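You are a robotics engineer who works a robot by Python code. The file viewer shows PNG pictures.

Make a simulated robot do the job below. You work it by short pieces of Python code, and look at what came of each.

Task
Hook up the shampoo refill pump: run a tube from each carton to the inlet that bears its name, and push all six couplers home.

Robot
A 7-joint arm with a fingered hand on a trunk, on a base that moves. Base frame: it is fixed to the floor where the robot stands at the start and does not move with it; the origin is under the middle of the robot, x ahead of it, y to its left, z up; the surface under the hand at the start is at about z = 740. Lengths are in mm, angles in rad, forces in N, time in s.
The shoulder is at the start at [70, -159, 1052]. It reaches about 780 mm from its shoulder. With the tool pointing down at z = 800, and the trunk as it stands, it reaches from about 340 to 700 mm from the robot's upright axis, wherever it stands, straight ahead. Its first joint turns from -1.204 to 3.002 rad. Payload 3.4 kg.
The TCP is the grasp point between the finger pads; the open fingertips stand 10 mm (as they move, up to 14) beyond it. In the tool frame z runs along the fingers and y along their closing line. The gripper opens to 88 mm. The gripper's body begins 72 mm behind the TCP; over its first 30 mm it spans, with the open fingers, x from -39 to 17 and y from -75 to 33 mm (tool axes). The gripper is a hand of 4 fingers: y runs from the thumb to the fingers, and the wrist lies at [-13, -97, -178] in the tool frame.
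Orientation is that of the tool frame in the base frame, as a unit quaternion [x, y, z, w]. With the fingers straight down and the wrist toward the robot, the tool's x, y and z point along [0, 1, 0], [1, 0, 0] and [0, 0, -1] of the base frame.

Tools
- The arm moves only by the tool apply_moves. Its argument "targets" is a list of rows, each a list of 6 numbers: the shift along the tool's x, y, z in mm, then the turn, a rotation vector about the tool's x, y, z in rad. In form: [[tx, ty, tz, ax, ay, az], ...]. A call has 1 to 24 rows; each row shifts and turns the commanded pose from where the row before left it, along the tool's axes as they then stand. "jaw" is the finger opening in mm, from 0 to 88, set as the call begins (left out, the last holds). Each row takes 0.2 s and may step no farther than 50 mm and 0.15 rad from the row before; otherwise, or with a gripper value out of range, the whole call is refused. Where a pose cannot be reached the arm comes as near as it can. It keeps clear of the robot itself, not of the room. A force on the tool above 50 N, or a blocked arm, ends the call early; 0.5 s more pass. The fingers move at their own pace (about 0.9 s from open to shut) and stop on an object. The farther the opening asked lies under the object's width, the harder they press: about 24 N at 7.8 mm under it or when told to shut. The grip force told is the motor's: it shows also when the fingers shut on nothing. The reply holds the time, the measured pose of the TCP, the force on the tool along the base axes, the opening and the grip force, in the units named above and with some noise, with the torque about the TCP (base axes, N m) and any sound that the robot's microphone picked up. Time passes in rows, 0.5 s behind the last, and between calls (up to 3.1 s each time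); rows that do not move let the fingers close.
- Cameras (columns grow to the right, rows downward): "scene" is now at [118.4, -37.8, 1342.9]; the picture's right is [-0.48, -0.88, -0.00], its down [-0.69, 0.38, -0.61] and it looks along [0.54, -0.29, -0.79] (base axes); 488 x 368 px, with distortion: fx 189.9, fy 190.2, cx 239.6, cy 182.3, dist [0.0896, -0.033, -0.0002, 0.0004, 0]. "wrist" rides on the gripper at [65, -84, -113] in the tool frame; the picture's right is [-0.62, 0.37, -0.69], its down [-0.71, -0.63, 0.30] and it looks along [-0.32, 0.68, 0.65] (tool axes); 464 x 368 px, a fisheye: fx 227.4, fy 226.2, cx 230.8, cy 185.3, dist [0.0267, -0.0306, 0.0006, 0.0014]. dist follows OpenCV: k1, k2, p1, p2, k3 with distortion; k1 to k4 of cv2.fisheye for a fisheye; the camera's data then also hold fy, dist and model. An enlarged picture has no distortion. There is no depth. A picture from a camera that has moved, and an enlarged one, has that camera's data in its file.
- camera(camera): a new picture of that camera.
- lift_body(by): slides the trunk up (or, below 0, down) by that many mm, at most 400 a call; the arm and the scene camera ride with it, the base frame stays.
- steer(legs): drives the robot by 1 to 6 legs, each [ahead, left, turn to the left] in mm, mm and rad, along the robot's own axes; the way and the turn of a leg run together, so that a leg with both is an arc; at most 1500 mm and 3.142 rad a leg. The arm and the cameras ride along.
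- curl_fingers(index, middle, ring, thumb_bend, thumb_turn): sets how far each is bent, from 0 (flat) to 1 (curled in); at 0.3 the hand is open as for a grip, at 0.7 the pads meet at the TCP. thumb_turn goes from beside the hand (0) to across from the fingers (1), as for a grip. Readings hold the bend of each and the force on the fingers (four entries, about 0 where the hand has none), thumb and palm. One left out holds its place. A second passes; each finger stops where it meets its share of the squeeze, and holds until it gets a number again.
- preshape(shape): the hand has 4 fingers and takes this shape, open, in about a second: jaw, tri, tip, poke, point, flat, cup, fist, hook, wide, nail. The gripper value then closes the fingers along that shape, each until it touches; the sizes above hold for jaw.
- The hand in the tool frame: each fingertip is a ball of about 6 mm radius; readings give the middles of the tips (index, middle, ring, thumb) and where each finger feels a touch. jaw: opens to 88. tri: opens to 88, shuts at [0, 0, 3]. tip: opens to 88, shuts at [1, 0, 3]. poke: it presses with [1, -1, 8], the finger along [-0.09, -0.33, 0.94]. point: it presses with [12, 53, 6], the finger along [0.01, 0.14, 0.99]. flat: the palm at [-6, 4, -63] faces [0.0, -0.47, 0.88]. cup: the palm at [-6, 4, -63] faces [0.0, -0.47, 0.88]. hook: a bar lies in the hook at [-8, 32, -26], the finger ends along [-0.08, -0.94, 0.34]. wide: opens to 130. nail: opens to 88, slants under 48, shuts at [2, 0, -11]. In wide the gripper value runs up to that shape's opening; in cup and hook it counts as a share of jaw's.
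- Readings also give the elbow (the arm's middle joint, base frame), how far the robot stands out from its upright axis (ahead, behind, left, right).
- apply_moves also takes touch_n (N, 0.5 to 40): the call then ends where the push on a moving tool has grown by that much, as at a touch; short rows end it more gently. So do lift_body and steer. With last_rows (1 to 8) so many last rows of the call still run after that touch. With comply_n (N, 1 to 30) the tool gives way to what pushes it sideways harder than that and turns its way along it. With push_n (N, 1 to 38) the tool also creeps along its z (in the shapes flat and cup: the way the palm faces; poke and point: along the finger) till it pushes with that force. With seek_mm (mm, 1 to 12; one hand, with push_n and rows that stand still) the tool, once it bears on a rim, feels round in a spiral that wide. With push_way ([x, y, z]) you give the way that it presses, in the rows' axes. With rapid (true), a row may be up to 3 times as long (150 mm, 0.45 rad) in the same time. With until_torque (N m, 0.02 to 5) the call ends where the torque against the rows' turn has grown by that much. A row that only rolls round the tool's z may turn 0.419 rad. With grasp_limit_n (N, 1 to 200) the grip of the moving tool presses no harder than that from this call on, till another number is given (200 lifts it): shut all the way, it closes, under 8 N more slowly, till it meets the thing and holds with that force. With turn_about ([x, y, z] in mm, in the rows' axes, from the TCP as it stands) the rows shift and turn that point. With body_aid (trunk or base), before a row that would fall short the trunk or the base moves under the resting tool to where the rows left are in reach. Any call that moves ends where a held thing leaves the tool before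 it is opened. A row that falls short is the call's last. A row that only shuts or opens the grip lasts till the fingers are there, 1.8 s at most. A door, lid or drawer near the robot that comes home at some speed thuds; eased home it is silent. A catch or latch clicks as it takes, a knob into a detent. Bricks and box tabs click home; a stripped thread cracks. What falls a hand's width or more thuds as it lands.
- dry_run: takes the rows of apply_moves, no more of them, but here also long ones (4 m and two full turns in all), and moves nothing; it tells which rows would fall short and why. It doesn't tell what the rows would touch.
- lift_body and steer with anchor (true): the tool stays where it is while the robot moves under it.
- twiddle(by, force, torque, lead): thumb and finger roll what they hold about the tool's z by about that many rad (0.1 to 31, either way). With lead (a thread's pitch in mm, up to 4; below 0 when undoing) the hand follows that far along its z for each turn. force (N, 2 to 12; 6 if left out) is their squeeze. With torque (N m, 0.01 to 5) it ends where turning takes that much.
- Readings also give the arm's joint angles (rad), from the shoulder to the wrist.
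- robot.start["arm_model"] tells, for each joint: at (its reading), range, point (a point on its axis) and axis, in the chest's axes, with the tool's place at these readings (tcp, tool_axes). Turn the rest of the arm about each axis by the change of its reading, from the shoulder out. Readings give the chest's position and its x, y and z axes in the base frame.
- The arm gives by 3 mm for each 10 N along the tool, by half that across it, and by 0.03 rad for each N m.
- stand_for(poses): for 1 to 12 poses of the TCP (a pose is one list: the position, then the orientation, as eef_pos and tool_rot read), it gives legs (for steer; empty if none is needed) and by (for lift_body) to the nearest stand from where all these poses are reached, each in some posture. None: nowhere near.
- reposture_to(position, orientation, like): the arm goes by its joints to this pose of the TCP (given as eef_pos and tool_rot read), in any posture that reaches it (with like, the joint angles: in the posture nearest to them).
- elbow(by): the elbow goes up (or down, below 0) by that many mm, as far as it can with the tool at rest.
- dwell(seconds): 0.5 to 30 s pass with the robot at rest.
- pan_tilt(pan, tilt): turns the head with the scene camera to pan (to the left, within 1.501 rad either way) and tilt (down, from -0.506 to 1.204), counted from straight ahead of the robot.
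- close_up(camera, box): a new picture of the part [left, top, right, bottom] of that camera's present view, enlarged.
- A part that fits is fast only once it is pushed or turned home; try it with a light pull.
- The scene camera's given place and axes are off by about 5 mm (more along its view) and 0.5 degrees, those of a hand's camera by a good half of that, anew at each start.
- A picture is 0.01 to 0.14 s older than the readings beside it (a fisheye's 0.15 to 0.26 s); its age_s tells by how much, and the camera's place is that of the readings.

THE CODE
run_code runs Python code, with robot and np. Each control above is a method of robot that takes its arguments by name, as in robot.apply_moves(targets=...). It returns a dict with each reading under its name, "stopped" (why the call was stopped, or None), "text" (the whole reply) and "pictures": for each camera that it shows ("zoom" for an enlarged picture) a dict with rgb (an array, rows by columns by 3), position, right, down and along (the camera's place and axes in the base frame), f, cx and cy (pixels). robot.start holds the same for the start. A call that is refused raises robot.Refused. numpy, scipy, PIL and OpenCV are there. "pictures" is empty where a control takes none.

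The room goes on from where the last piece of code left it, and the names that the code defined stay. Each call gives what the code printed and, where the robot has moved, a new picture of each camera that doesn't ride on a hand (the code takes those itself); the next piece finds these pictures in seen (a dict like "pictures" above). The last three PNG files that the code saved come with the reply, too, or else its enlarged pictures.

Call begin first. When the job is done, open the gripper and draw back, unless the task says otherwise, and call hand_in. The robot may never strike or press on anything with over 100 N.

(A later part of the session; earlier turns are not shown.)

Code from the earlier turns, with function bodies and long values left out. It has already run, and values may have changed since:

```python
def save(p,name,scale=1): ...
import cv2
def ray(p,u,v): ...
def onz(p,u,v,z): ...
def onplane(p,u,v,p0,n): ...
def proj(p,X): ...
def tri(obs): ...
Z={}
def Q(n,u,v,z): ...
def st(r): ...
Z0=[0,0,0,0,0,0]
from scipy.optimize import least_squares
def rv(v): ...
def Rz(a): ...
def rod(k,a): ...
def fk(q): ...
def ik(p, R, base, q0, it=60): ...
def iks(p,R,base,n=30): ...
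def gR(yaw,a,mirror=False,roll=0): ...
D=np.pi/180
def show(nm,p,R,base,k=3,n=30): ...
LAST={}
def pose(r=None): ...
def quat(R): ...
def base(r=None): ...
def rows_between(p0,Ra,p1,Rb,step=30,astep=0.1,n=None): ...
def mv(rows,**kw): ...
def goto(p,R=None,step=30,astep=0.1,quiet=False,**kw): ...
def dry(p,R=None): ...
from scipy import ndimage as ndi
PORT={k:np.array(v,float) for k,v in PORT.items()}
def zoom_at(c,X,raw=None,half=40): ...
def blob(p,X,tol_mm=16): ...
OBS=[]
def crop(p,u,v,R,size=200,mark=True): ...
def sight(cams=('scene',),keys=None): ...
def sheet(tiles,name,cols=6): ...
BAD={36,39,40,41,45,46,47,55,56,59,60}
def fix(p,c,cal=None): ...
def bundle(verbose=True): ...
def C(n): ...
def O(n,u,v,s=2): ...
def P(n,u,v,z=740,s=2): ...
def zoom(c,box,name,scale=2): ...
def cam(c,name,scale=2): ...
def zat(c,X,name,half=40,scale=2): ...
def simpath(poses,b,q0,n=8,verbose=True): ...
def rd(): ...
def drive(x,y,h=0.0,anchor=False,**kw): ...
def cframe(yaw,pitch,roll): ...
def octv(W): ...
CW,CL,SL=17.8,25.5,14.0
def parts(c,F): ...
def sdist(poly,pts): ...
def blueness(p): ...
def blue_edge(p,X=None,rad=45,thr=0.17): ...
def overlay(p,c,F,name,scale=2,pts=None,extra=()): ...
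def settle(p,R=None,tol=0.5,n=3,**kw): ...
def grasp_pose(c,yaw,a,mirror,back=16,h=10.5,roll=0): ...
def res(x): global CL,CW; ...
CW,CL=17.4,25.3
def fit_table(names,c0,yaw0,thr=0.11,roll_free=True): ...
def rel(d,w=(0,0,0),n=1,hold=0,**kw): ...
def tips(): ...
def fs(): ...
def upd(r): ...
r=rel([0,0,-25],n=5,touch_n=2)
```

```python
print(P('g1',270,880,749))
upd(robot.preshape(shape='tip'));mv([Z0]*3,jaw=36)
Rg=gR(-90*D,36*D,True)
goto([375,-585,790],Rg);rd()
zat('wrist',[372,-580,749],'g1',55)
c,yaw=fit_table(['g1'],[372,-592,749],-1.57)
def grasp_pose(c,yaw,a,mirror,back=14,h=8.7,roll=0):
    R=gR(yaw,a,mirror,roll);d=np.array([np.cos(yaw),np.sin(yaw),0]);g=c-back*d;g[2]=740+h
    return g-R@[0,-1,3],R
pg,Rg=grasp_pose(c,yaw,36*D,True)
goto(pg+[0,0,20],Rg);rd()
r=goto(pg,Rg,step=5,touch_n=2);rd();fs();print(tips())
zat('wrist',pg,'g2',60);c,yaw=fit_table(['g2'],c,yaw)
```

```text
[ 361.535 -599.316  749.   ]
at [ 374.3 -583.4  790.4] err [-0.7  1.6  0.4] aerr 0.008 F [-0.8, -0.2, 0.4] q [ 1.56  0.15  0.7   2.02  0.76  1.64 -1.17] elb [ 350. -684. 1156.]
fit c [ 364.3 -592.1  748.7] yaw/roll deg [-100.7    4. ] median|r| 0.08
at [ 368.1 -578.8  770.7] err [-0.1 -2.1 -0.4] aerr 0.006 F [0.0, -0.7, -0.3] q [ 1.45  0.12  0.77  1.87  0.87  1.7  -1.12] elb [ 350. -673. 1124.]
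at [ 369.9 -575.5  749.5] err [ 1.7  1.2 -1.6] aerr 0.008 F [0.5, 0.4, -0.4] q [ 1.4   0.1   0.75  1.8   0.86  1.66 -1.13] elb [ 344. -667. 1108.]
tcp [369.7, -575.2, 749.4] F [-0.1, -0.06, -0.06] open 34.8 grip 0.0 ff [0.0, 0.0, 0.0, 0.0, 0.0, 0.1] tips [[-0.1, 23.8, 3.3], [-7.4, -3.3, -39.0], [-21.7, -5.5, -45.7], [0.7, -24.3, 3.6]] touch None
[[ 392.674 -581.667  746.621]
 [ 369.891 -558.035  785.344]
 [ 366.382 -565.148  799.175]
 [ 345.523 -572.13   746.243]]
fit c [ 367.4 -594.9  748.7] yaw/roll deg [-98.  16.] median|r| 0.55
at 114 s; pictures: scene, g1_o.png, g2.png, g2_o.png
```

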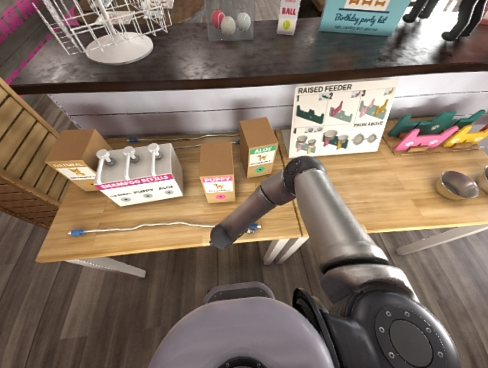

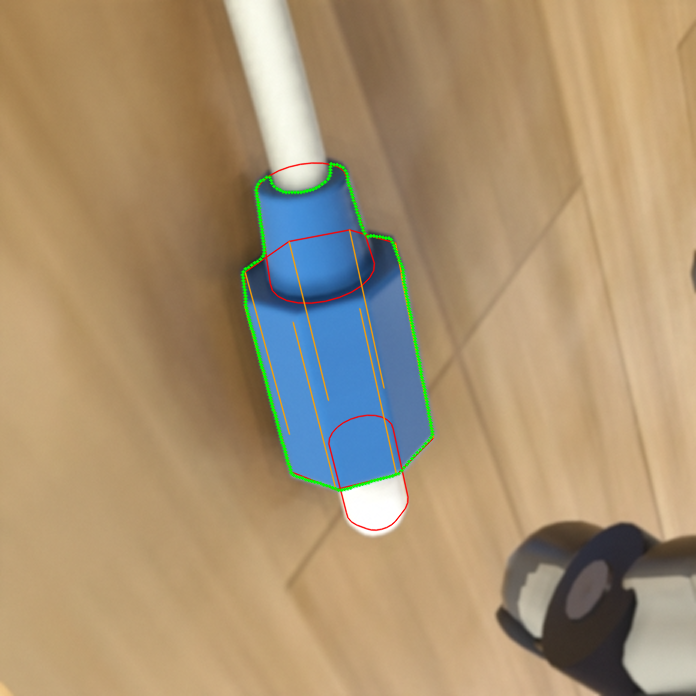

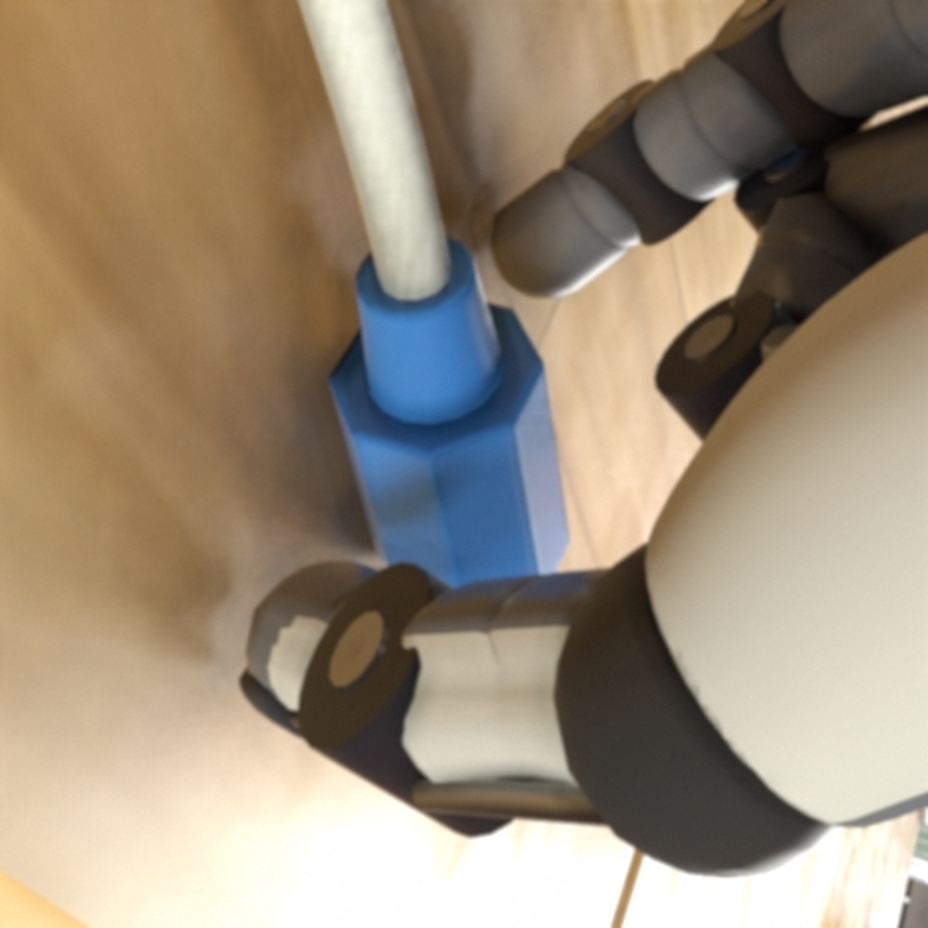

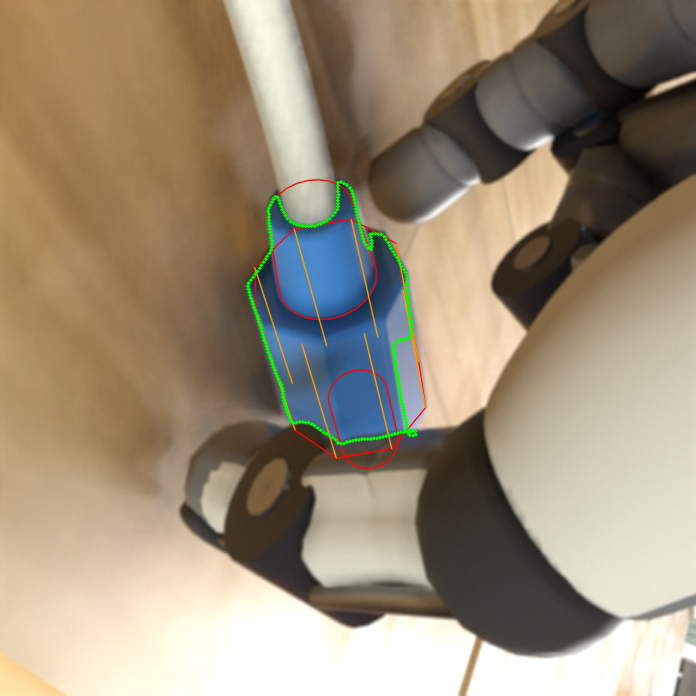

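```python
rel([-1,-1,1.2]);rd();print(tips()[[0,3]])
mv([Z0]*6,jaw=0,grasp_limit_n=18);rd();fs();print(tips()[[0,3]])
zat('wrist',pose()[0],'g3',60,1.5)
rel([0,0,15],n=3);rd();fs()
upd(robot.dwell(seconds=4));fs()
zat('wrist',pose()[0],'g4',60,1.5)
```

```text
[[ 392.28  -585.055  749.447]
 [ 345.126 -575.536  749.011]]
tcp [369.3, -578.6, 752.1] F [0.11, -0.06, -0.14] open 12.2 grip 18.0 ff [16.4, 0.1, 0.0, 0.0, 16.5, 0.0] tips [[0.2, 11.9, 2.3], [-6.5, -2.4, -49.6], [-20.7, -4.5, -55.3], [0.7, -12.0, 2.3]] touch [[-0.1, 8.5, 3.1], None, None, [-0.2, -8.9, 2.7]]
[[ 380.744 -582.026  750.044]
 [ 357.356 -577.086  749.905]]
tcp [367.9, -578.0, 765.6] F [-0.08, -0.14, 0.22] open 12.2 grip 17.6 ff [16.4, 0.1, 0.1, 0.0, 16.5, 0.1] tips [[0.2, 11.9, 2.3], [-6.5, -2.4, -49.6], [-20.7, -4.5, -55.3], [0.7, -12.0, 2.3]] touch [[-0.1, 9.6, 2.2], None, None, [-0.5, -8.0, 2.2]]
tcp [368.4, -578.5, 766.0] F [0.04, 0.2, -0.18] open 12.2 grip 18.2 ff [16.5, 0.0, 0.0, 0.1, 16.4, 0.1] tips [[0.2, 11.9, 2.3], [-6.5, -2.4, -49.6], [-20.7, -4.5, -55.3], [0.7, -12.0, 2.3]] touch [[0.2, 9.9, 3.3], None, None, [-0.7, -8.4, 2.3]]
at 123 s; pictures: scene, g3.png, g4.png
```

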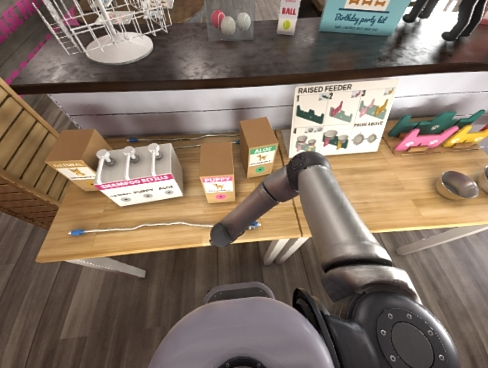

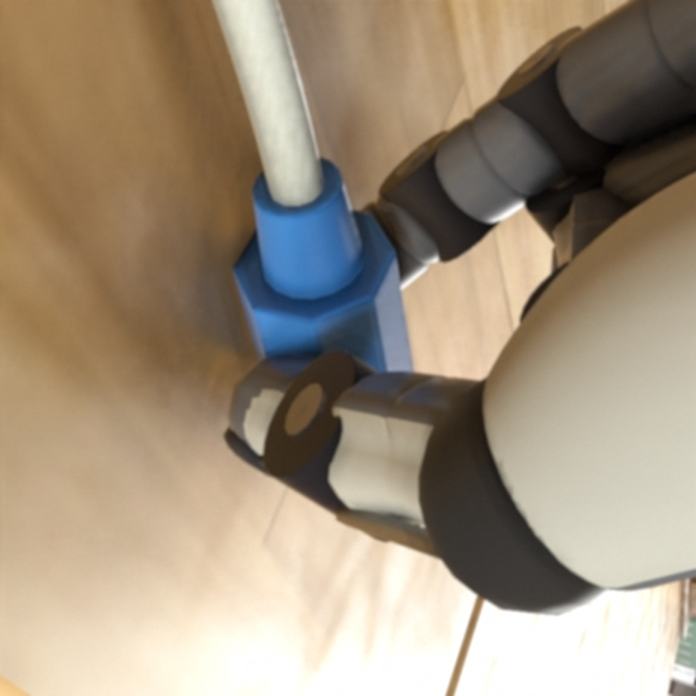

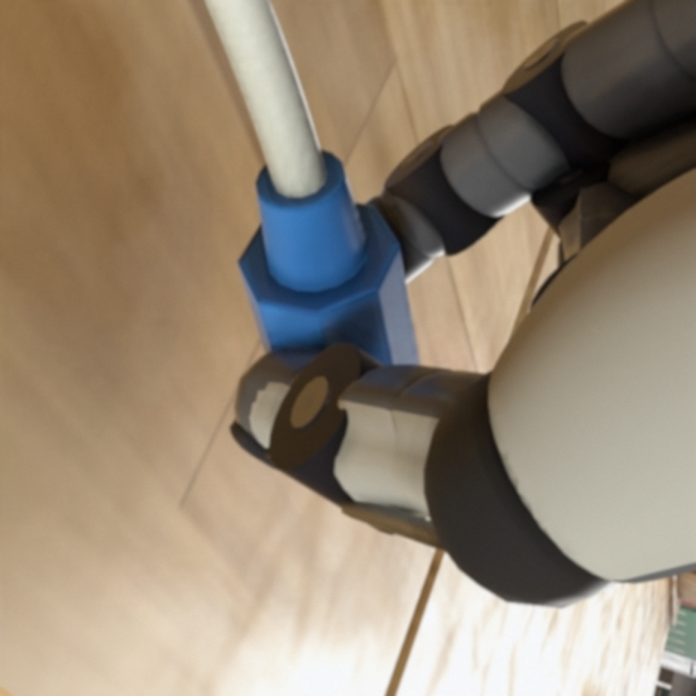

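```python
A_=36*D
goto([375,-600,800],step=12)
goto([420,-650,800],gR(-45*D,A_,True),step=15,astep=0.08)
goto([480,-660,795],gR(7*D,A_,True),step=15,astep=0.08)
rd();fs()
robot.pan_tilt(pan=-0.25,tilt=0.95)
zat('wrist',pose()[0],'h1',60,1.5)
zat('scene',pose()[0]+[30,0,0],'h2',30,2)
```

```text
at [ 375.2 -600.   798.5] err [ 0.2  0.  -1.5] aerr 0.000 F [-0.8, 0.2, 0.1] q [ 1.56  0.22  0.77  1.99  0.89  1.69 -1.15] elb [ 349. -695. 1150.]
at [ 419.6 -648.4  802.2] err [-0.4  1.6  2.2] aerr 0.004 F [-0.1, 0.1, -0.5] q [ 1.87  0.35  0.19  2.22 -0.11  1.14 -1.31] elb [ 335. -744. 1225.]
at [ 481.8 -660.9  794.5] err [ 1.8 -0.9 -0.5] aerr 0.008 F [-0.1, 0.0, -0.9] q [ 1.9   0.42 -0.02  1.74 -1.55  0.75 -0.72] elb [ 323. -770. 1230.]
tcp [481.6, -660.8, 794.8] F [-0.07, 0.31, 0.03] open 12.7 grip 18.2 ff [18.2, 0.0, 0.1, 0.0, 17.6, 0.0] tips [[-0.3, 11.0, 3.2], [-6.5, -2.4, -49.6], [-20.7, -4.5, -55.3], [1.0, -12.0, 1.8]] touch [[0.8, 9.2, 3.5], None, None, [1.3, -8.9, 1.7]]
at 133 s; pictures: scene, h1.png, h2.png
```

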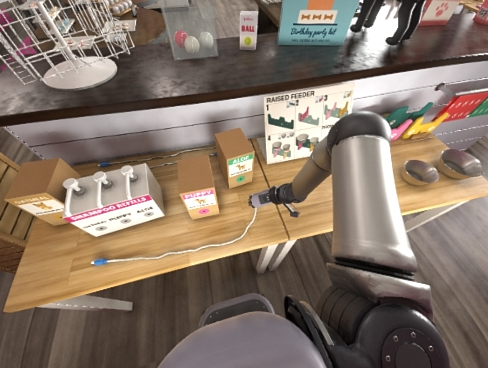

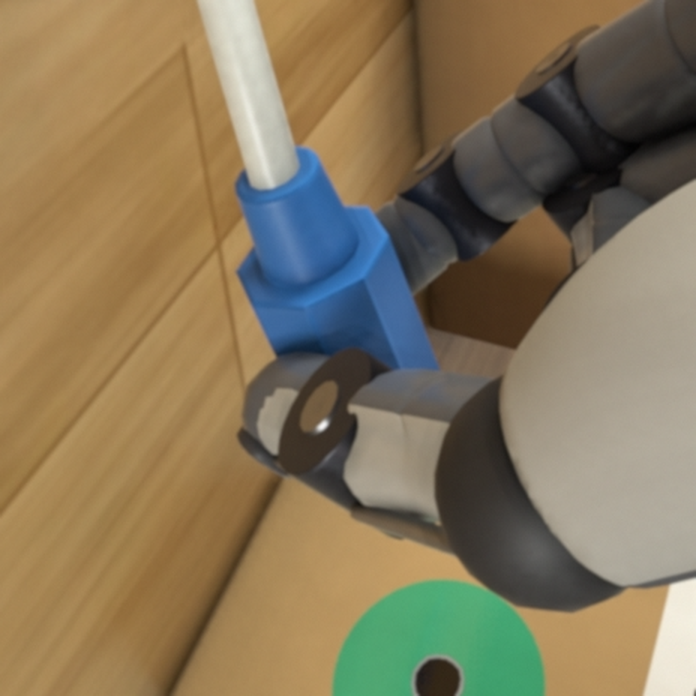

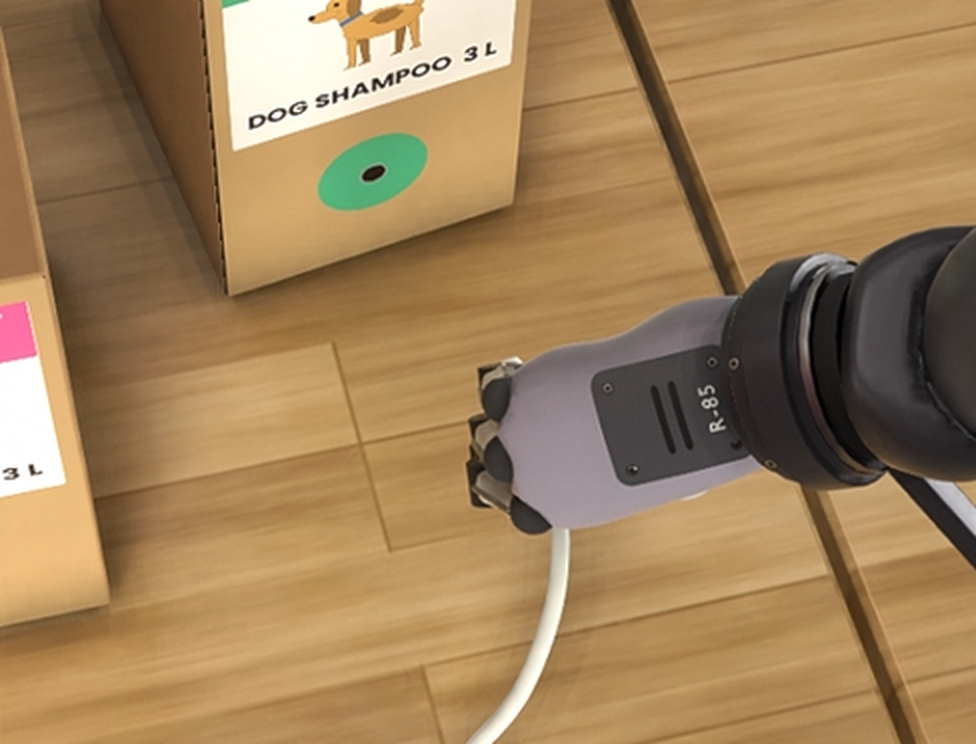

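```python
def good_edge(p,X,thr=0.13):
    e=blue_edge(p,X,thr=thr,rad=14);b=blueness(p);g=cv2.GaussianBlur(p['rgb'].astype(np.float32),(0,0),0.8)
    gy,gx=np.gradient(cv2.GaussianBlur((b>thr).astype(np.float32),(0,0),2.0))
    S=lambda a,q:ndi.map_coordinates(a,[q[:,1],q[:,0]],order=1,mode='nearest')
    n=-np.stack([S(gx,e),S(gy,e)],1);n/=np.linalg.norm(n,axis=1)[:,None]+1e-9
    o=e+4*n;ok=(S(b,o)<-0.14)|((S(g.min(2),o)>150)&(S(b,o)<0.02))
    return e[ok]
def pdist(poly,pts):
    E=np.roll(poly,-1,0)-poly;dv=pts[:,None]-poly[None];t=np.clip((dv*E).sum(2)/(E*E).sum(1),0,1)
    return np.linalg.norm(dv-t[...,None]*E,axis=2).min(1)
def sil_res(p,e,c,F):
    pa=parts(c,F);s=p['f']/np.dot(c-p['position'],p['along'])
    r=np.minimum(sdist(proj(p,pa[0]),e),sdist(proj(p,pa[1]),e))
    a=np.arange(24)*15*D;ring=c+np.c_[np.full(24,-CL-12.2),3.05*np.cos(a),3.05*np.sin(a)]@F.T
    r2=pdist(proj(p,ring),e)
    return np.where(r2<abs(r),r2,r)/s
def inner_res(p,c,F,grad):
    return 0
def fit_hand(names,yaw0,clicks=None,scale=1.5,pit0=0,thr=0.13):
    p0,R=pose();g=tips()[[0,3]].mean(0);ps=[C(n) for n in names]
    d0=cframe(yaw0,pit0,0)[:,0];es=[good_edge(p,g-8*d0,thr) for p in ps]
    def res(x):
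        c=x[:3];F=cframe(*x[3:]);r=[sil_res(p,e,c,F) for p,e in zip(ps,es)]
        l=F.T@(g-c);return np.concatenate(r),np.array([l[1]*2,l[2]*0.2,(l[0]+14)*0.1,x[5]*2])
    best=None
    for dp,dy in [(0,0),(.15,0),(-.15,0),(0,.15),(0,-.15)]:
        x=np.r_[g+14*cframe(yaw0+dy,pit0+dp,0)[:,0],yaw0+dy,pit0+dp,0]
        for f in (2,0.25):
            def rr(x):
                a,b=res(x);return np.r_[np.sign(a)*f*np.sqrt(np.log1p((a/f)**2)),b]
            s=least_squares(rr,x,x_scale=[1,1,1,.05,.05,.05]);x=s.x
        if best is None or s.cost<best.cost: best=s
    x=best.x;c=x[:3];F=cframe(*x[3:]);J=best.jac;cov=np.linalg.inv(J.T@J)*0.3**2
    print('face',c.round(1),'tip',(c+SL*F[:,0]).round(1),'yaw/pitch/roll',(x[3:]/D).round(1),'sd',np.sqrt(np.diag(cov))/[1,1,1,D,D,D],'grip in coupler',(F.T@(g-c)).round(1),'med %.2f'%np.median(abs(res(x)[0])))
    for n,p,e in zip(names,ps,es): overlay(p,c,F,n+'_o',scale,e)
    return R.T@(c-p0),R.T@F
ct,Ft=fit_hand(['h1'],7*D)
print('aloe bottom',P('h2',228,294),P('h2',514,203))
v=P('h2',228,294)-P('h2',514,203);print('yaw',np.arctan2(-v[0],v[1])/D)
T=sight(('wrist','scene'),['cA']);sheet(T,'t.png',2)
for o in OBS[-2:]: print(onplane(fix(o['p'],o['c']),o['u'],o['v'],PORT['cA'],[np.cos(7*D),np.sin(7*D),0]),PORT['cA'])
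```

```text
face [ 494.1 -658.8  795.6] tip [ 507.8 -656.3  797.3] yaw/pitch/roll [10.3  7.1 -2.4] sd [0.233 0.196 0.164 0.614 0.555 0.311] grip in coupler [-11.8  -0.3  -1.6] med 0.20
aloe bottom [ 593.941 -580.153  740.   ] [ 608.067 -692.781  740.   ]
yaw 7.148437514504687
[ 599.778 -636.282  792.611] [ 599.782 -636.316  789.192]
[ 599.721 -635.823  789.329] [ 599.782 -636.316  789.192]
at 136 s; pictures: h1_o.png, t.png
```

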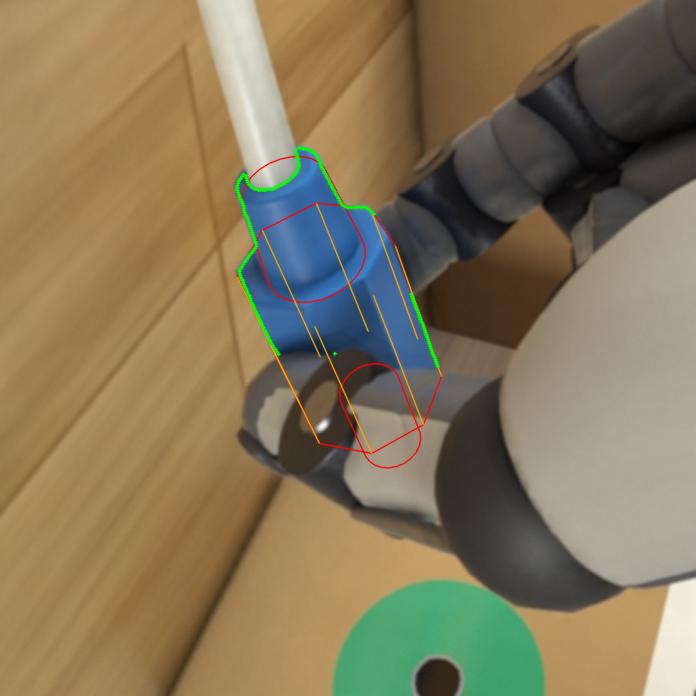

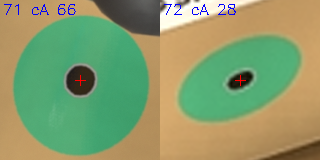

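```python
T=[]
for p,R in [([500,-650,825],gR(7*D,A_,True)),([530,-660,800],gR(0*D,A_,True)),([540,-640,810],gR(10*D,A_+5*D,True))]:
    goto(p,R,step=15,astep=0.06);rd();T+=sight(('wrist',),['cA','cP'])
sheet(T,'t.png',6)
```

```text
at [ 500.  -648.   825.4] err [0.  2.  0.4] aerr 0.010 F [-0.2, 0.8, -0.1] q [ 1.99  0.36 -0.03  1.75 -1.59  0.73 -0.61] elb [ 321. -756. 1257.]
at [ 529.6 -662.5  799.7] err [-0.4 -2.5 -0.3] aerr 0.003 F [-0.7, -0.2, -0.3] q [ 1.87  0.37  0.02  1.61 -1.49  0.7  -0.57] elb [ 330. -756. 1225.]
at [ 540.1 -641.2  808.7] err [ 0.1 -1.2 -1.3] aerr 0.008 F [0.8, 0.5, -0.5] q [ 1.86  0.33  0.02  1.55 -1.61  0.78 -0.58] elb [ 333. -746. 1224.]
at 146 s; pictures: scene, t.png
```

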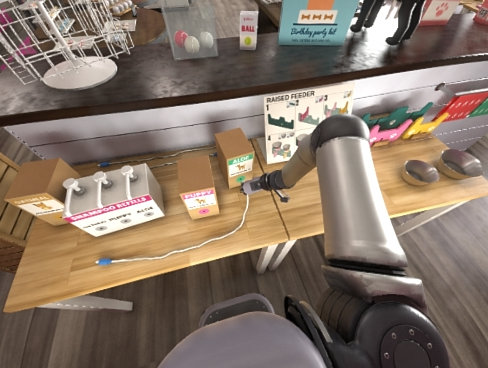

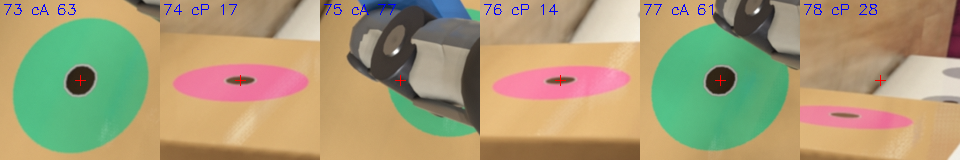

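```python
BAD|={75,78}
for i in (71,73,74,76,77):
    o=OBS[i];oo,d=ray(fix(o['p'],o['c']),o['u'],o['v']);v=PORT[o['k']]-oo;print(i,(d*np.dot(v,d)-v).round(1),np.linalg.norm(v).round())
bundle()
```

```text
71 [0.6 0.4 3.3] 257.0
73 [0.5 0.4 1.8] 245.0
74 [ 0.9 -0.   0.7] 309.0
76 [ 1.3 -0.1  1.1] 297.0
77 [-0.2  1.1  1.5] 201.0
{'scene': array([-2.843,  0.96 , -4.396, -8.234, -4.263, -6.002]), 'wrist': array([ 0.089,  0.844,  6.544,  1.876,  2.391, -2.722])}
{'cO': array([587.8,  47.4, 790.9]), 'pO': array([506.1, -95.4, 789.9]), 'pP': array([ 514.2, -175.1,  790.1]), 'pA': array([ 521.9, -254.7,  790.6]), 'cP': array([ 482.2, -459.3,  790.5]), 'cA': array([ 599.2, -635.7,  790.9])}
{0: 0.2, 1: 0.1, 2: 0.1, 3: 0.2, 4: 0.1, 5: 0.2, 6: 0.1, 7: 0.1, 8: 0.2, 9: 0.2, 10: 0.1, 11: 0.1, 12: 0.1, 13: 0.0, 14: 0.1, 15: 0.1, 16: 0.3, 17: 0.1, 18: 0.1, 19: 0.1, 20: 0.1, 21: 0.1, 22: 0.3, 23: 0.1, 24: 0.1, 25: 0.1, 26: 0.2, 27: 0.1, 28: 0.3, 29: 0.1, 30: 0.0, 31: 0.2, 32: 0.1, 33: 0.1, 34: 0.2, 35: 0.1, 37: 0.9, 38: 1.2, 42: 0.5, 43: 0.4, 44: 0.6, 48: 0.5, 49: 0.4, 50: 0.3, 51: 0.5, 52: 0.6, 53: 0.4, 54: 0.4, 57: 0.5, 58: 0.7, 61: 0.6, 62: 0.5, 63: 0.9, 64: 0.5, 65: 0.1, 66: 0.2, 67: 0.1, 68: 0.1, 69: 0.3, 70: 0.2, 71: 1.4, 72: 0.1, 73: 0.3, 74: 0.1, 76: 0.5, 77: 0.7}
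at 146 s; pictures: none, as the robot has not moved
```

```python
def gp(): return tips()[[0,3]].mean(0)
rd();fs()
zat('wrist',gp()-8*cframe(10*D,0,0)[:,0],'h1',42,2)
ct,Ft=fit_hand(['h1'],10*D,scale=2)
```

```text
tcp [540.1, -641.1, 808.8] F [0.09, 0.05, 0.34] open 11.5 grip 17.9 ff [16.3, 0.1, 0.0, 0.0, 16.3, 0.1] tips [[0.3, 11.3, 3.4], [-6.5, -2.4, -49.6], [-20.7, -4.5, -55.3], [0.7, -12.1, 1.7]] touch [[1.3, 9.0, 3.5], None, None, [0.6, -8.7, 1.3]]
face [ 551.3 -640.4  813.7] tip [ 563.7 -639.6  820.1] yaw/pitch/roll [ 3.8 27.4 -3.3] sd [0.154 0.185 0.179 0.57  0.482 1.367] grip in coupler [-12.1  -0.1  -1.8] med 0.11
at 146 s; pictures: scene, h1.png, h1_o.png
```

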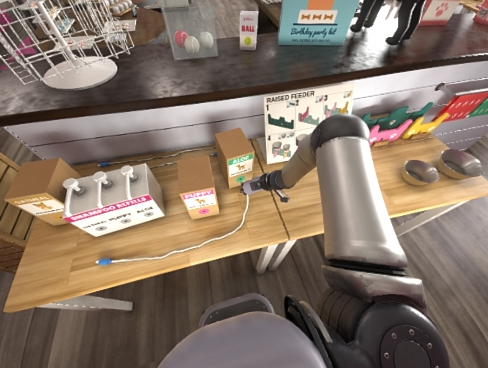

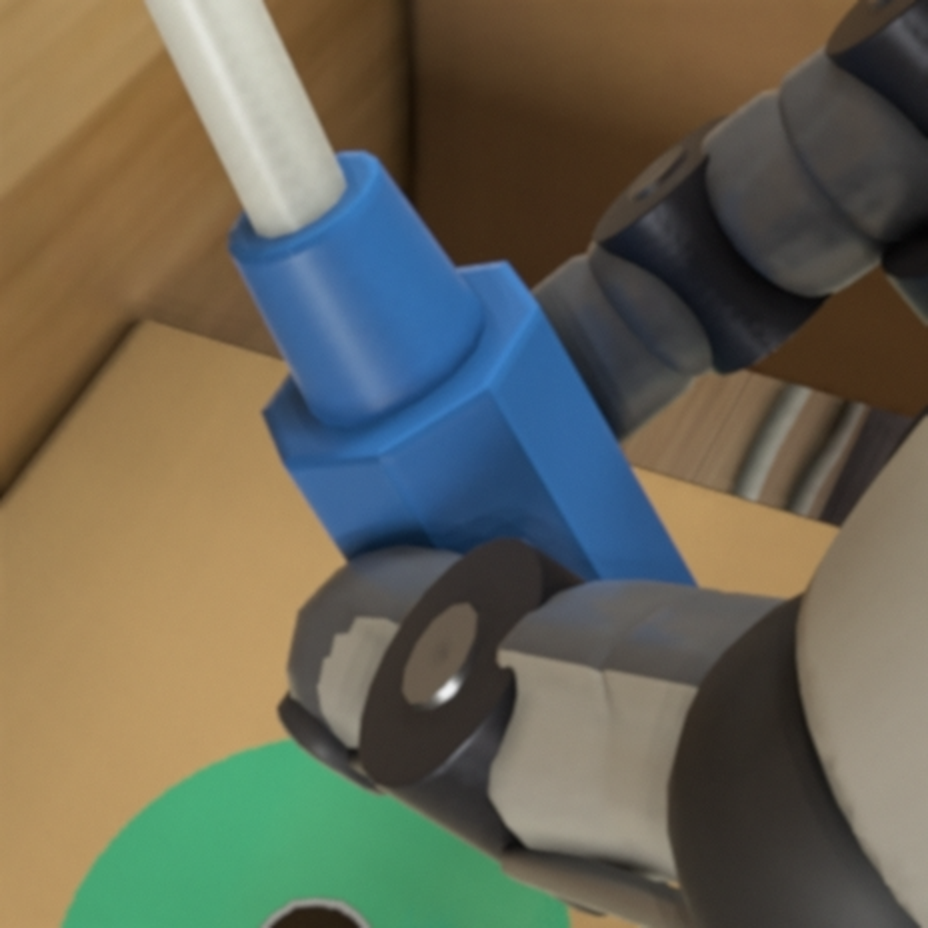

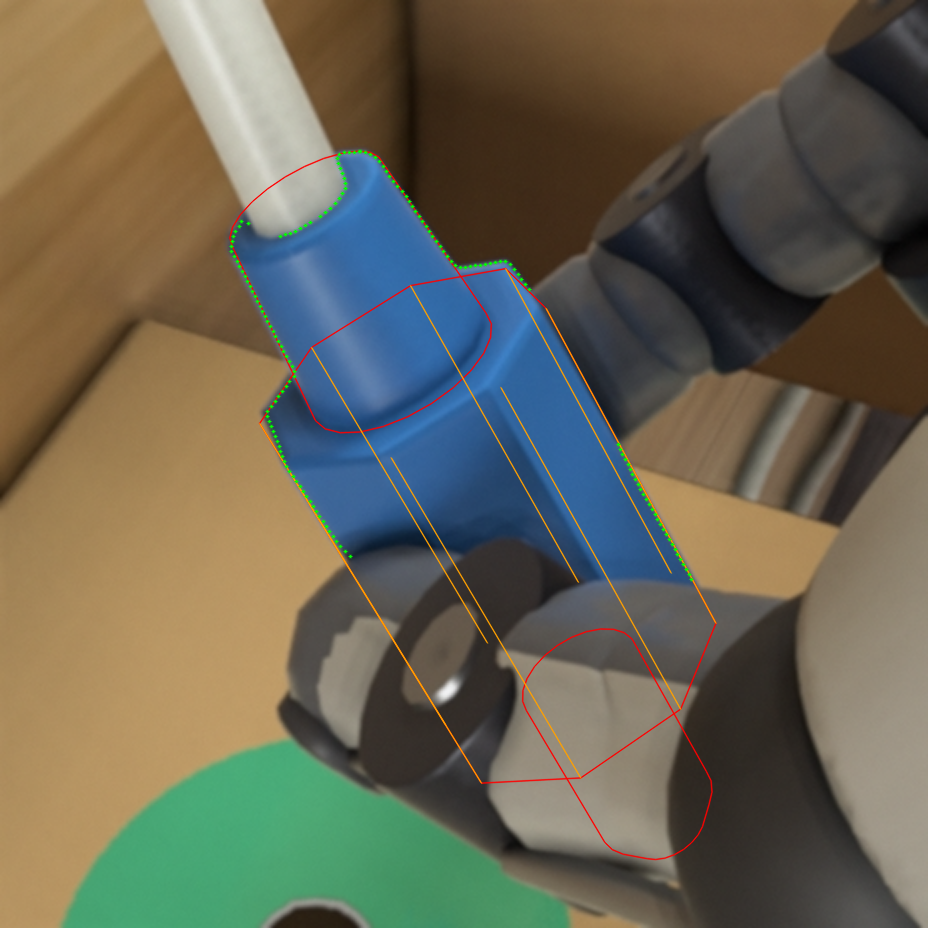

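```python
goto([500,-650,775],gR(5*D,25*D,True),step=12,astep=0.06)
r=goto([500,-650,750],step=5,touch_n=2);rd();fs()
mv([Z0]*4,jaw=36);rel([-5,0,40],n=3);rd()
upd(robot.preshape(shape='tri'));mv([Z0]*3,jaw=36);rd()
zat('wrist',[500,-650,749],'g1',70,1.5)
c,yaw=fit_table(['g1'],[512,-649,749],0)
```

```text
at [ 498.4 -649.8  774.3] err [-1.6  0.2 -0.7] aerr 0.006 F [1.1, -0.3, 0.9] q [ 1.83  0.24 -0.06  1.56 -1.68  0.75 -0.28] elb [ 339. -726. 1215.]
STOP stopped in row 5: the force on the tool changed by as much as was asked; the commanded pose now lies on the row's line, as far along as the tool got
at [ 501.3 -649.7  752.8] err [1.3 0.3 2.8] aerr 0.000 F [-0.7, -0.7, 1.0] q [ 1.75  0.24 -0.04  1.48 -1.66  0.75 -0.28] elb [ 344. -724. 1193.]
tcp [501.3, -649.6, 752.9] F [0.14, -0.33, 1.01] open 11.5 grip 18.0 ff [16.6, 0.1, 0.0, 0.0, 16.8, 0.0] tips [[0.3, 11.3, 3.4], [-6.5, -2.4, -49.6], [-20.7, -4.5, -55.3], [-0.1, -12.3, 1.9]] touch [[0.2, 8.6, 2.4], None, None, [0.2, -9.0, 1.7]]
fit c [ 519.8 -663.2  748.7] yaw/roll deg [-21.5   0.1] median|r| 0.09
at 157 s; pictures: scene, g1.png, g1_o.png
```

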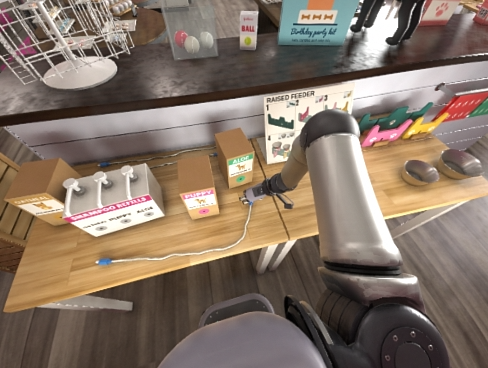

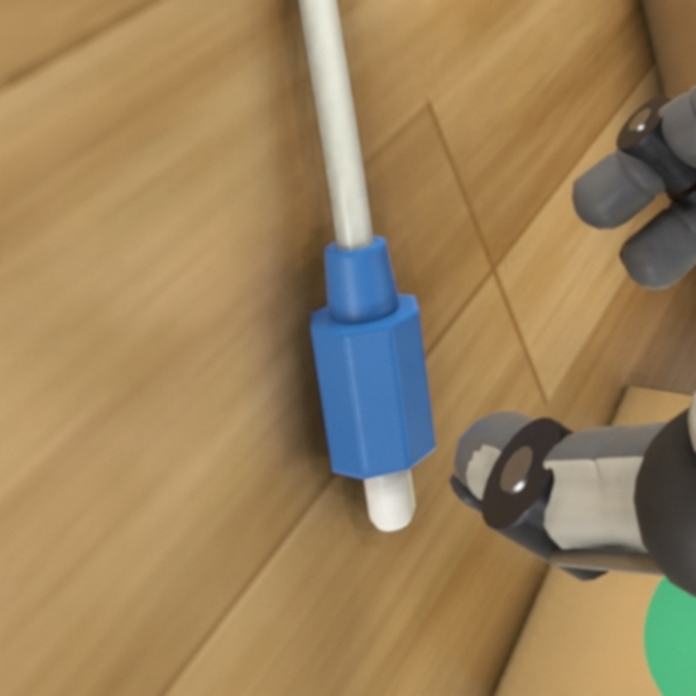

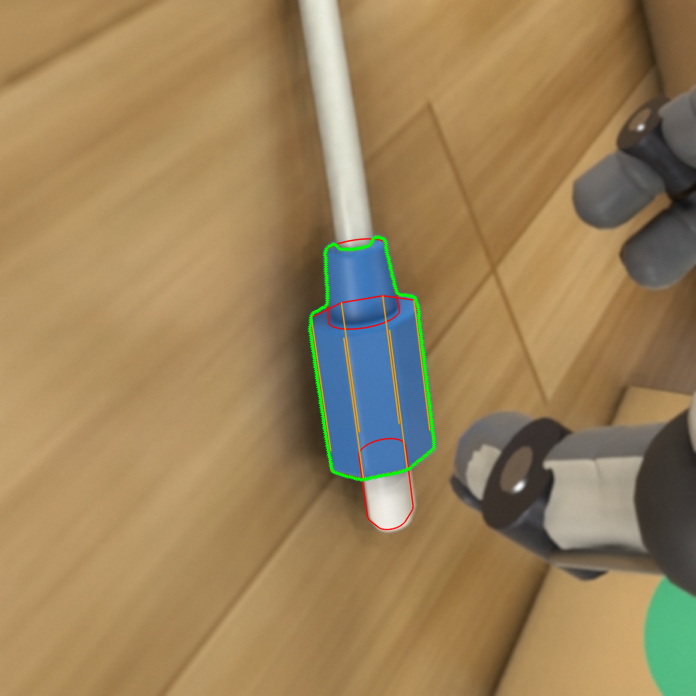

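```python
A_=24*D
pg,Rg=grasp_pose(c,yaw,A_,True,back=16,h=8.7)
goto(pg+[0,0,18],Rg,step=12,astep=0.06);rd()
e=pose()[0]-pg-[0,0,18]
r=rel(np.array([0,0,-21])-e*[.6,.6,1],n=5,touch_n=1.5);print(r['stopped']);rd();fs();print(tips(),pose()[0]-pg)
zat('wrist',pg,'g2',60,1.5);c2,yaw2=fit_table(['g2'],c,yaw)
print((tips()-c2)@cframe(yaw2,0,0))
```

```text
at [ 503.4 -655.4  772.7] err [-0.7  0.6  3.3] aerr 0.005 F [0.1, 0.0, -0.5] q [ 1.86  0.28  0.03  1.72 -1.05  0.59 -0.54] elb [ 340. -733. 1226.]
stopped in row 5: the force on the tool changed by as much as was asked; the commanded pose now lies on the row's line, as far along as the tool got
tcp [505.1, -654.1, 754.1] F [0.28, -0.13, 2.03] open 35.9 grip 0.1 ff [2.2, 0.0, 0.0, 0.0, 0.1, 0.1] tips [[7.6, 23.3, 3.0], [-8.4, 24.2, 3.3], [-20.7, -6.8, -46.7], [0.6, -23.4, 2.2]] touch [[11.2, 24.6, 10.2], None, None, None]
[[ 508.219 -630.305  748.294]
 [ 522.294 -634.831  754.484]
 [ 502.687 -660.478  805.179]
 [ 496.914 -676.023  751.836]] [0.98  1.862 2.659]
fit c [ 520.1 -662.7  748.7] yaw/roll deg [-20.8   1.7] median|r| 0.25
[[-22.572  26.036  -0.406]
 [ -7.808  26.813   5.784]
 [-17.009  -4.132  56.479]
 [-16.875 -20.714   3.136]]
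at 162 s; pictures: scene, g2.png, g2_o.png
```

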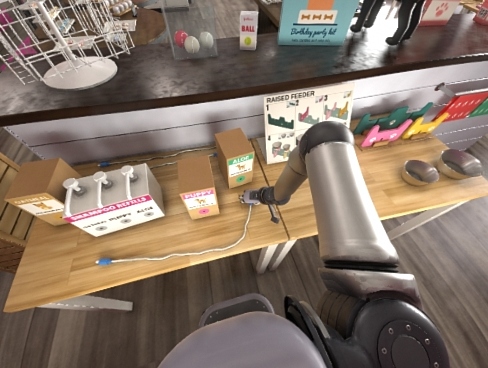

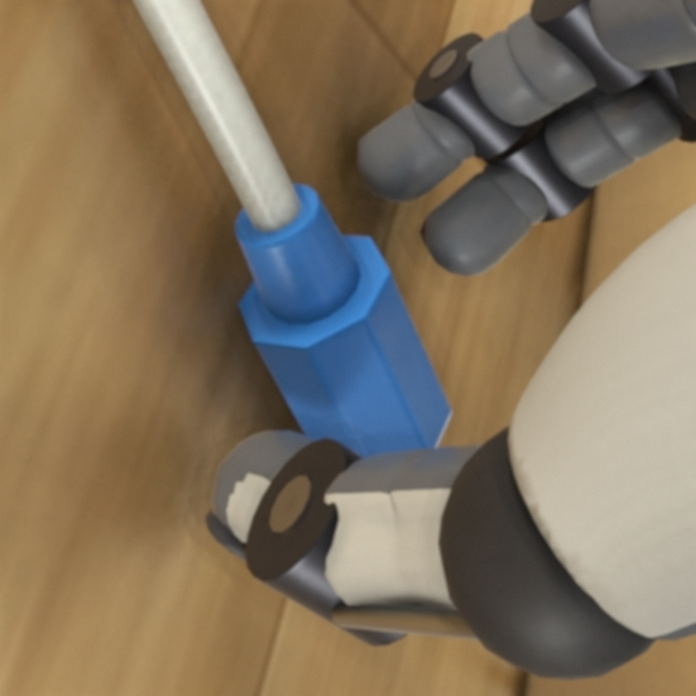

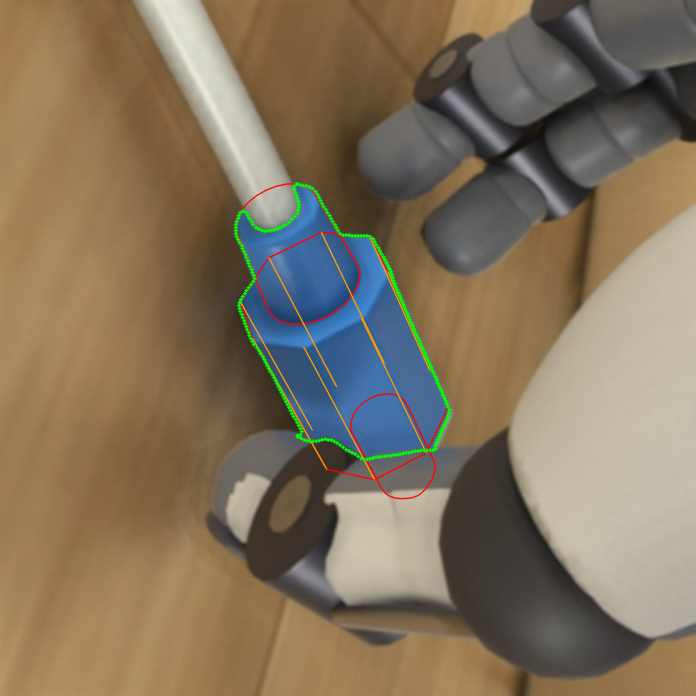

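```python
F0=cframe(yaw2,0,0)
rel(F0@[-0.5,-2.5,-0.3]);rd();fs();print((tips()-c2)@F0)
mv([Z0]*6,jaw=0,grasp_limit_n=18);rd();fs();print((tips()-c2)@F0)
rel([0,0,12],n=3);rd();fs()
upd(robot.dwell(seconds=3));fs()
zat('wrist',gp()-8*F0[:,0],'h1',45,1.5)
def gp(): 
    t=tips()
    return (t[3]+(t[0]+t[1])/2)/2 if LAST['shape']=='tri' else t[[0,3]].mean(0)
```

```text
tcp [502.9, -656.2, 753.0] F [-0.16, 0.55, 2.71] open 36.3 grip 0.0 ff [2.4, 0.1, 0.0, 0.0, 0.0, 0.1] tips [[7.9, 24.6, 2.5], [-8.4, 24.2, 3.3], [-20.7, -6.8, -46.7], [-0.4, -24.4, 2.3]] touch [[11.3, 25.8, 9.9], None, None, None]
[[-24.364  24.592  -1.163]
 [ -9.112  24.066   4.632]
 [-18.123  -6.842  55.384]
 [-17.248 -24.468   2.361]]
tcp [502.9, -656.5, 753.2] F [0.16, 0.31, 2.83] open 10.7 grip 18.0 ff [9.1, 9.7, 0.0, 0.1, 18.3, 0.0] tips [[6.8, 10.7, 3.5], [-8.3, 11.6, 2.9], [-20.6, -5.6, -53.9], [0.5, -13.5, 1.6]] touch [[5.3, 7.9, 3.1], [-6.9, 8.0, 4.8], None, [0.0, -9.2, 2.6]]
[[-22.947  10.396  -1.456]
 [ -9.387  11.204   5.226]
 [-21.331  -5.941  62.118]
 [-18.121 -13.838   2.829]]
tcp [502.7, -656.1, 764.1] F [-0.02, 0.14, -0.02] open 9.5 grip 12.9 ff [7.0, 4.5, 0.0, 0.2, 12.1, 0.0] tips [[7.8, 10.4, 3.7], [-7.2, 9.4, 2.8], [-21.0, -2.7, -55.1], [-0.4, -14.1, 3.3]] touch [[6.7, 8.1, 2.4], [-5.4, 7.3, 4.8], None, [1.1, -10.9, 2.0]]
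tcp [502.7, -656.0, 764.1] F [-0.15, -0.09, -0.32] open 9.5 grip 13.0 ff [7.0, 4.6, 0.0, 0.1, 12.2, 0.0] tips [[7.8, 10.4, 3.7], [-7.2, 9.4, 2.8], [-21.0, -2.7, -55.1], [-0.4, -14.1, 3.3]] touch [[7.3, 7.4, 2.5], [-6.4, 7.3, 5.4], None, [0.7, -10.2, 3.0]]
at 170 s; pictures: scene, h1.png
```

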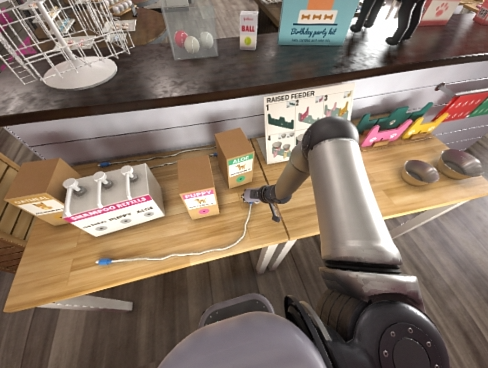

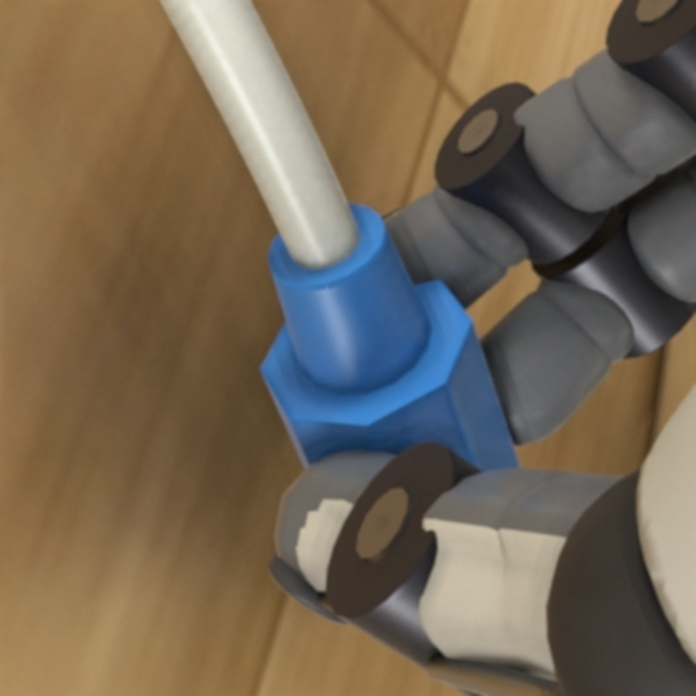

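```python
ct,Ft=fit_hand(['h1'],yaw2)
print(ct,Ft[:,0])
def look(yaw,name='h1',pit=0,scale=1.5):
    rd();fs();zat('wrist',gp()-8*cframe(yaw,0,0)[:,0],name,45,scale)
    ct,Ft=fit_hand([name],yaw,scale=scale,pit0=pit);print('in tool',ct.round(1),Ft[:,0]);return ct,Ft
goto([535,-645,793],gR(7*D,A_,True),step=10,astep=0.05)
ct,Ft=look(7*D,'h2')
```

```text
face [ 516.9 -663.6  758.3] tip [ 529.8 -668.7  757.1] yaw/pitch/roll [-21.7  -4.9  -2.7] sd [0.202 0.233 0.198 0.555 0.449 1.046] grip in coupler [-18.   -0.   -0.4] med 0.06
[-12.253  -1.921  11.751] [-0.877 -0.006  0.481]
at [ 535.5 -646.4  793. ] err [ 0.5 -1.4  0. ] aerr 0.010 F [-1.0, 1.0, 0.1] q [ 1.83  0.17 -0.1   1.4  -1.81  0.82 -0.03] elb [ 348. -705. 1215.]
tcp [535.5, -646.5, 792.9] F [0.12, -0.48, -0.15] open 9.5 grip 12.7 ff [7.3, 4.5, 0.1, 0.0, 12.1, 0.1] tips [[7.8, 10.4, 3.7], [-7.2, 9.4, 2.8], [-21.0, -2.7, -55.1], [0.9, -13.0, 2.9]] touch [[8.0, 7.6, 3.4], [-6.3, 8.1, 5.2], None, [1.0, -10.8, 3.1]]
face [ 550.4 -646.5  788.8] tip [ 564.3 -645.3  787.5] yaw/pitch/roll [ 4.8 -5.2 -0.2] sd [0.226 0.216 0.26  0.519 0.418 1.393] grip in coupler [-17.3  -0.1  -2.3] med 0.12
in tool [-11.9  -1.8   9.7] [-0.875 -0.036  0.482]
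at 173 s; pictures: scene, h1_o.png, h2.png, h2_o.png
```

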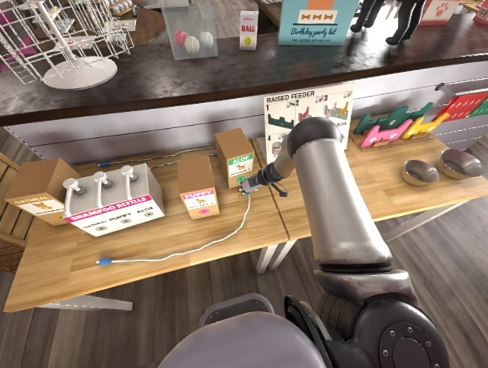

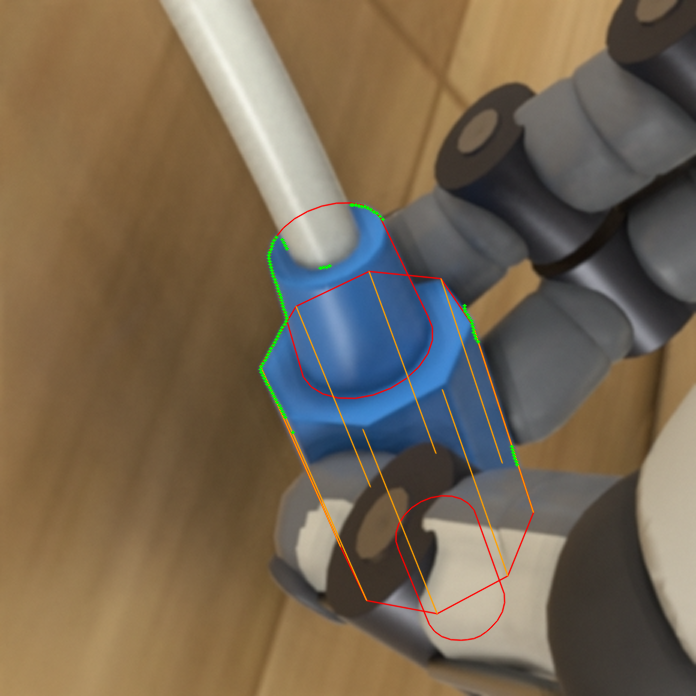

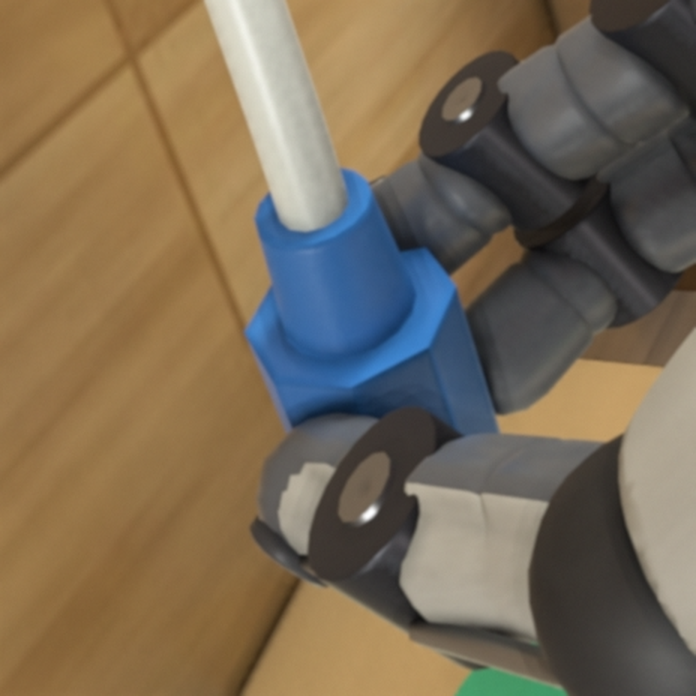

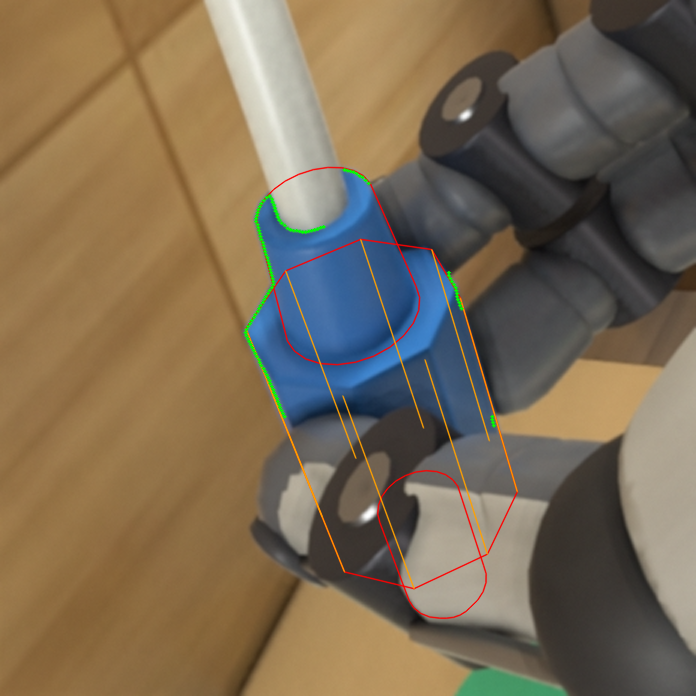

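```python
for n,uv in (('h1',(477,131)),('h2',(461,98))):
    p=Z[n];print(n,p['f'],p['cx'],p['cy'],p['rgb'].shape,((uv[0]/1.5-p['cx'])/p['f'],(uv[1]/1.5-p['cy'])/p['f']))
p0,R=pose()
for i in range(3):
    p=zoom_at('wrist',gp(),half=45);print(R.T@(p['position']-p0),R.T@p['right'],R.T@p['down'],R.T@p['along'],p['f'],p['cx'],p['cy'])
p=Z['h2'];print(R.T@(p['position']-p0),R.T@p['right'],R.T@p['down'],R.T@p['along'])
```

```text
h1 1096.6 351.0 66.2 (464, 464, 3) (-0.030093014772934527, 0.01927168824852574)
h2 1093.6 340.6 45.8 (464, 464, 3) (-0.030419409900024424, 0.0178614971958059)
[  64.908  -82.516 -113.938] [-0.62   0.369 -0.692] [-0.714 -0.631  0.304] [-0.325  0.683  0.654] 1083.3 319.6 6.0
[  64.908  -82.516 -113.938] [-0.62   0.369 -0.692] [-0.714 -0.631  0.304] [-0.325  0.683  0.654] 1083.3 319.6 6.0
[  64.908  -82.516 -113.938] [-0.62   0.369 -0.692] [-0.714 -0.631  0.304] [-0.325  0.683  0.654] 1083.3 319.6 6.0
[  64.908  -82.516 -113.938] [-0.62   0.369 -0.692] [-0.714 -0.631  0.304] [-0.325  0.683  0.654]
at 173 s; pictures: 337_zoom.png, 339_zoom.png, 341_zoom.png
```

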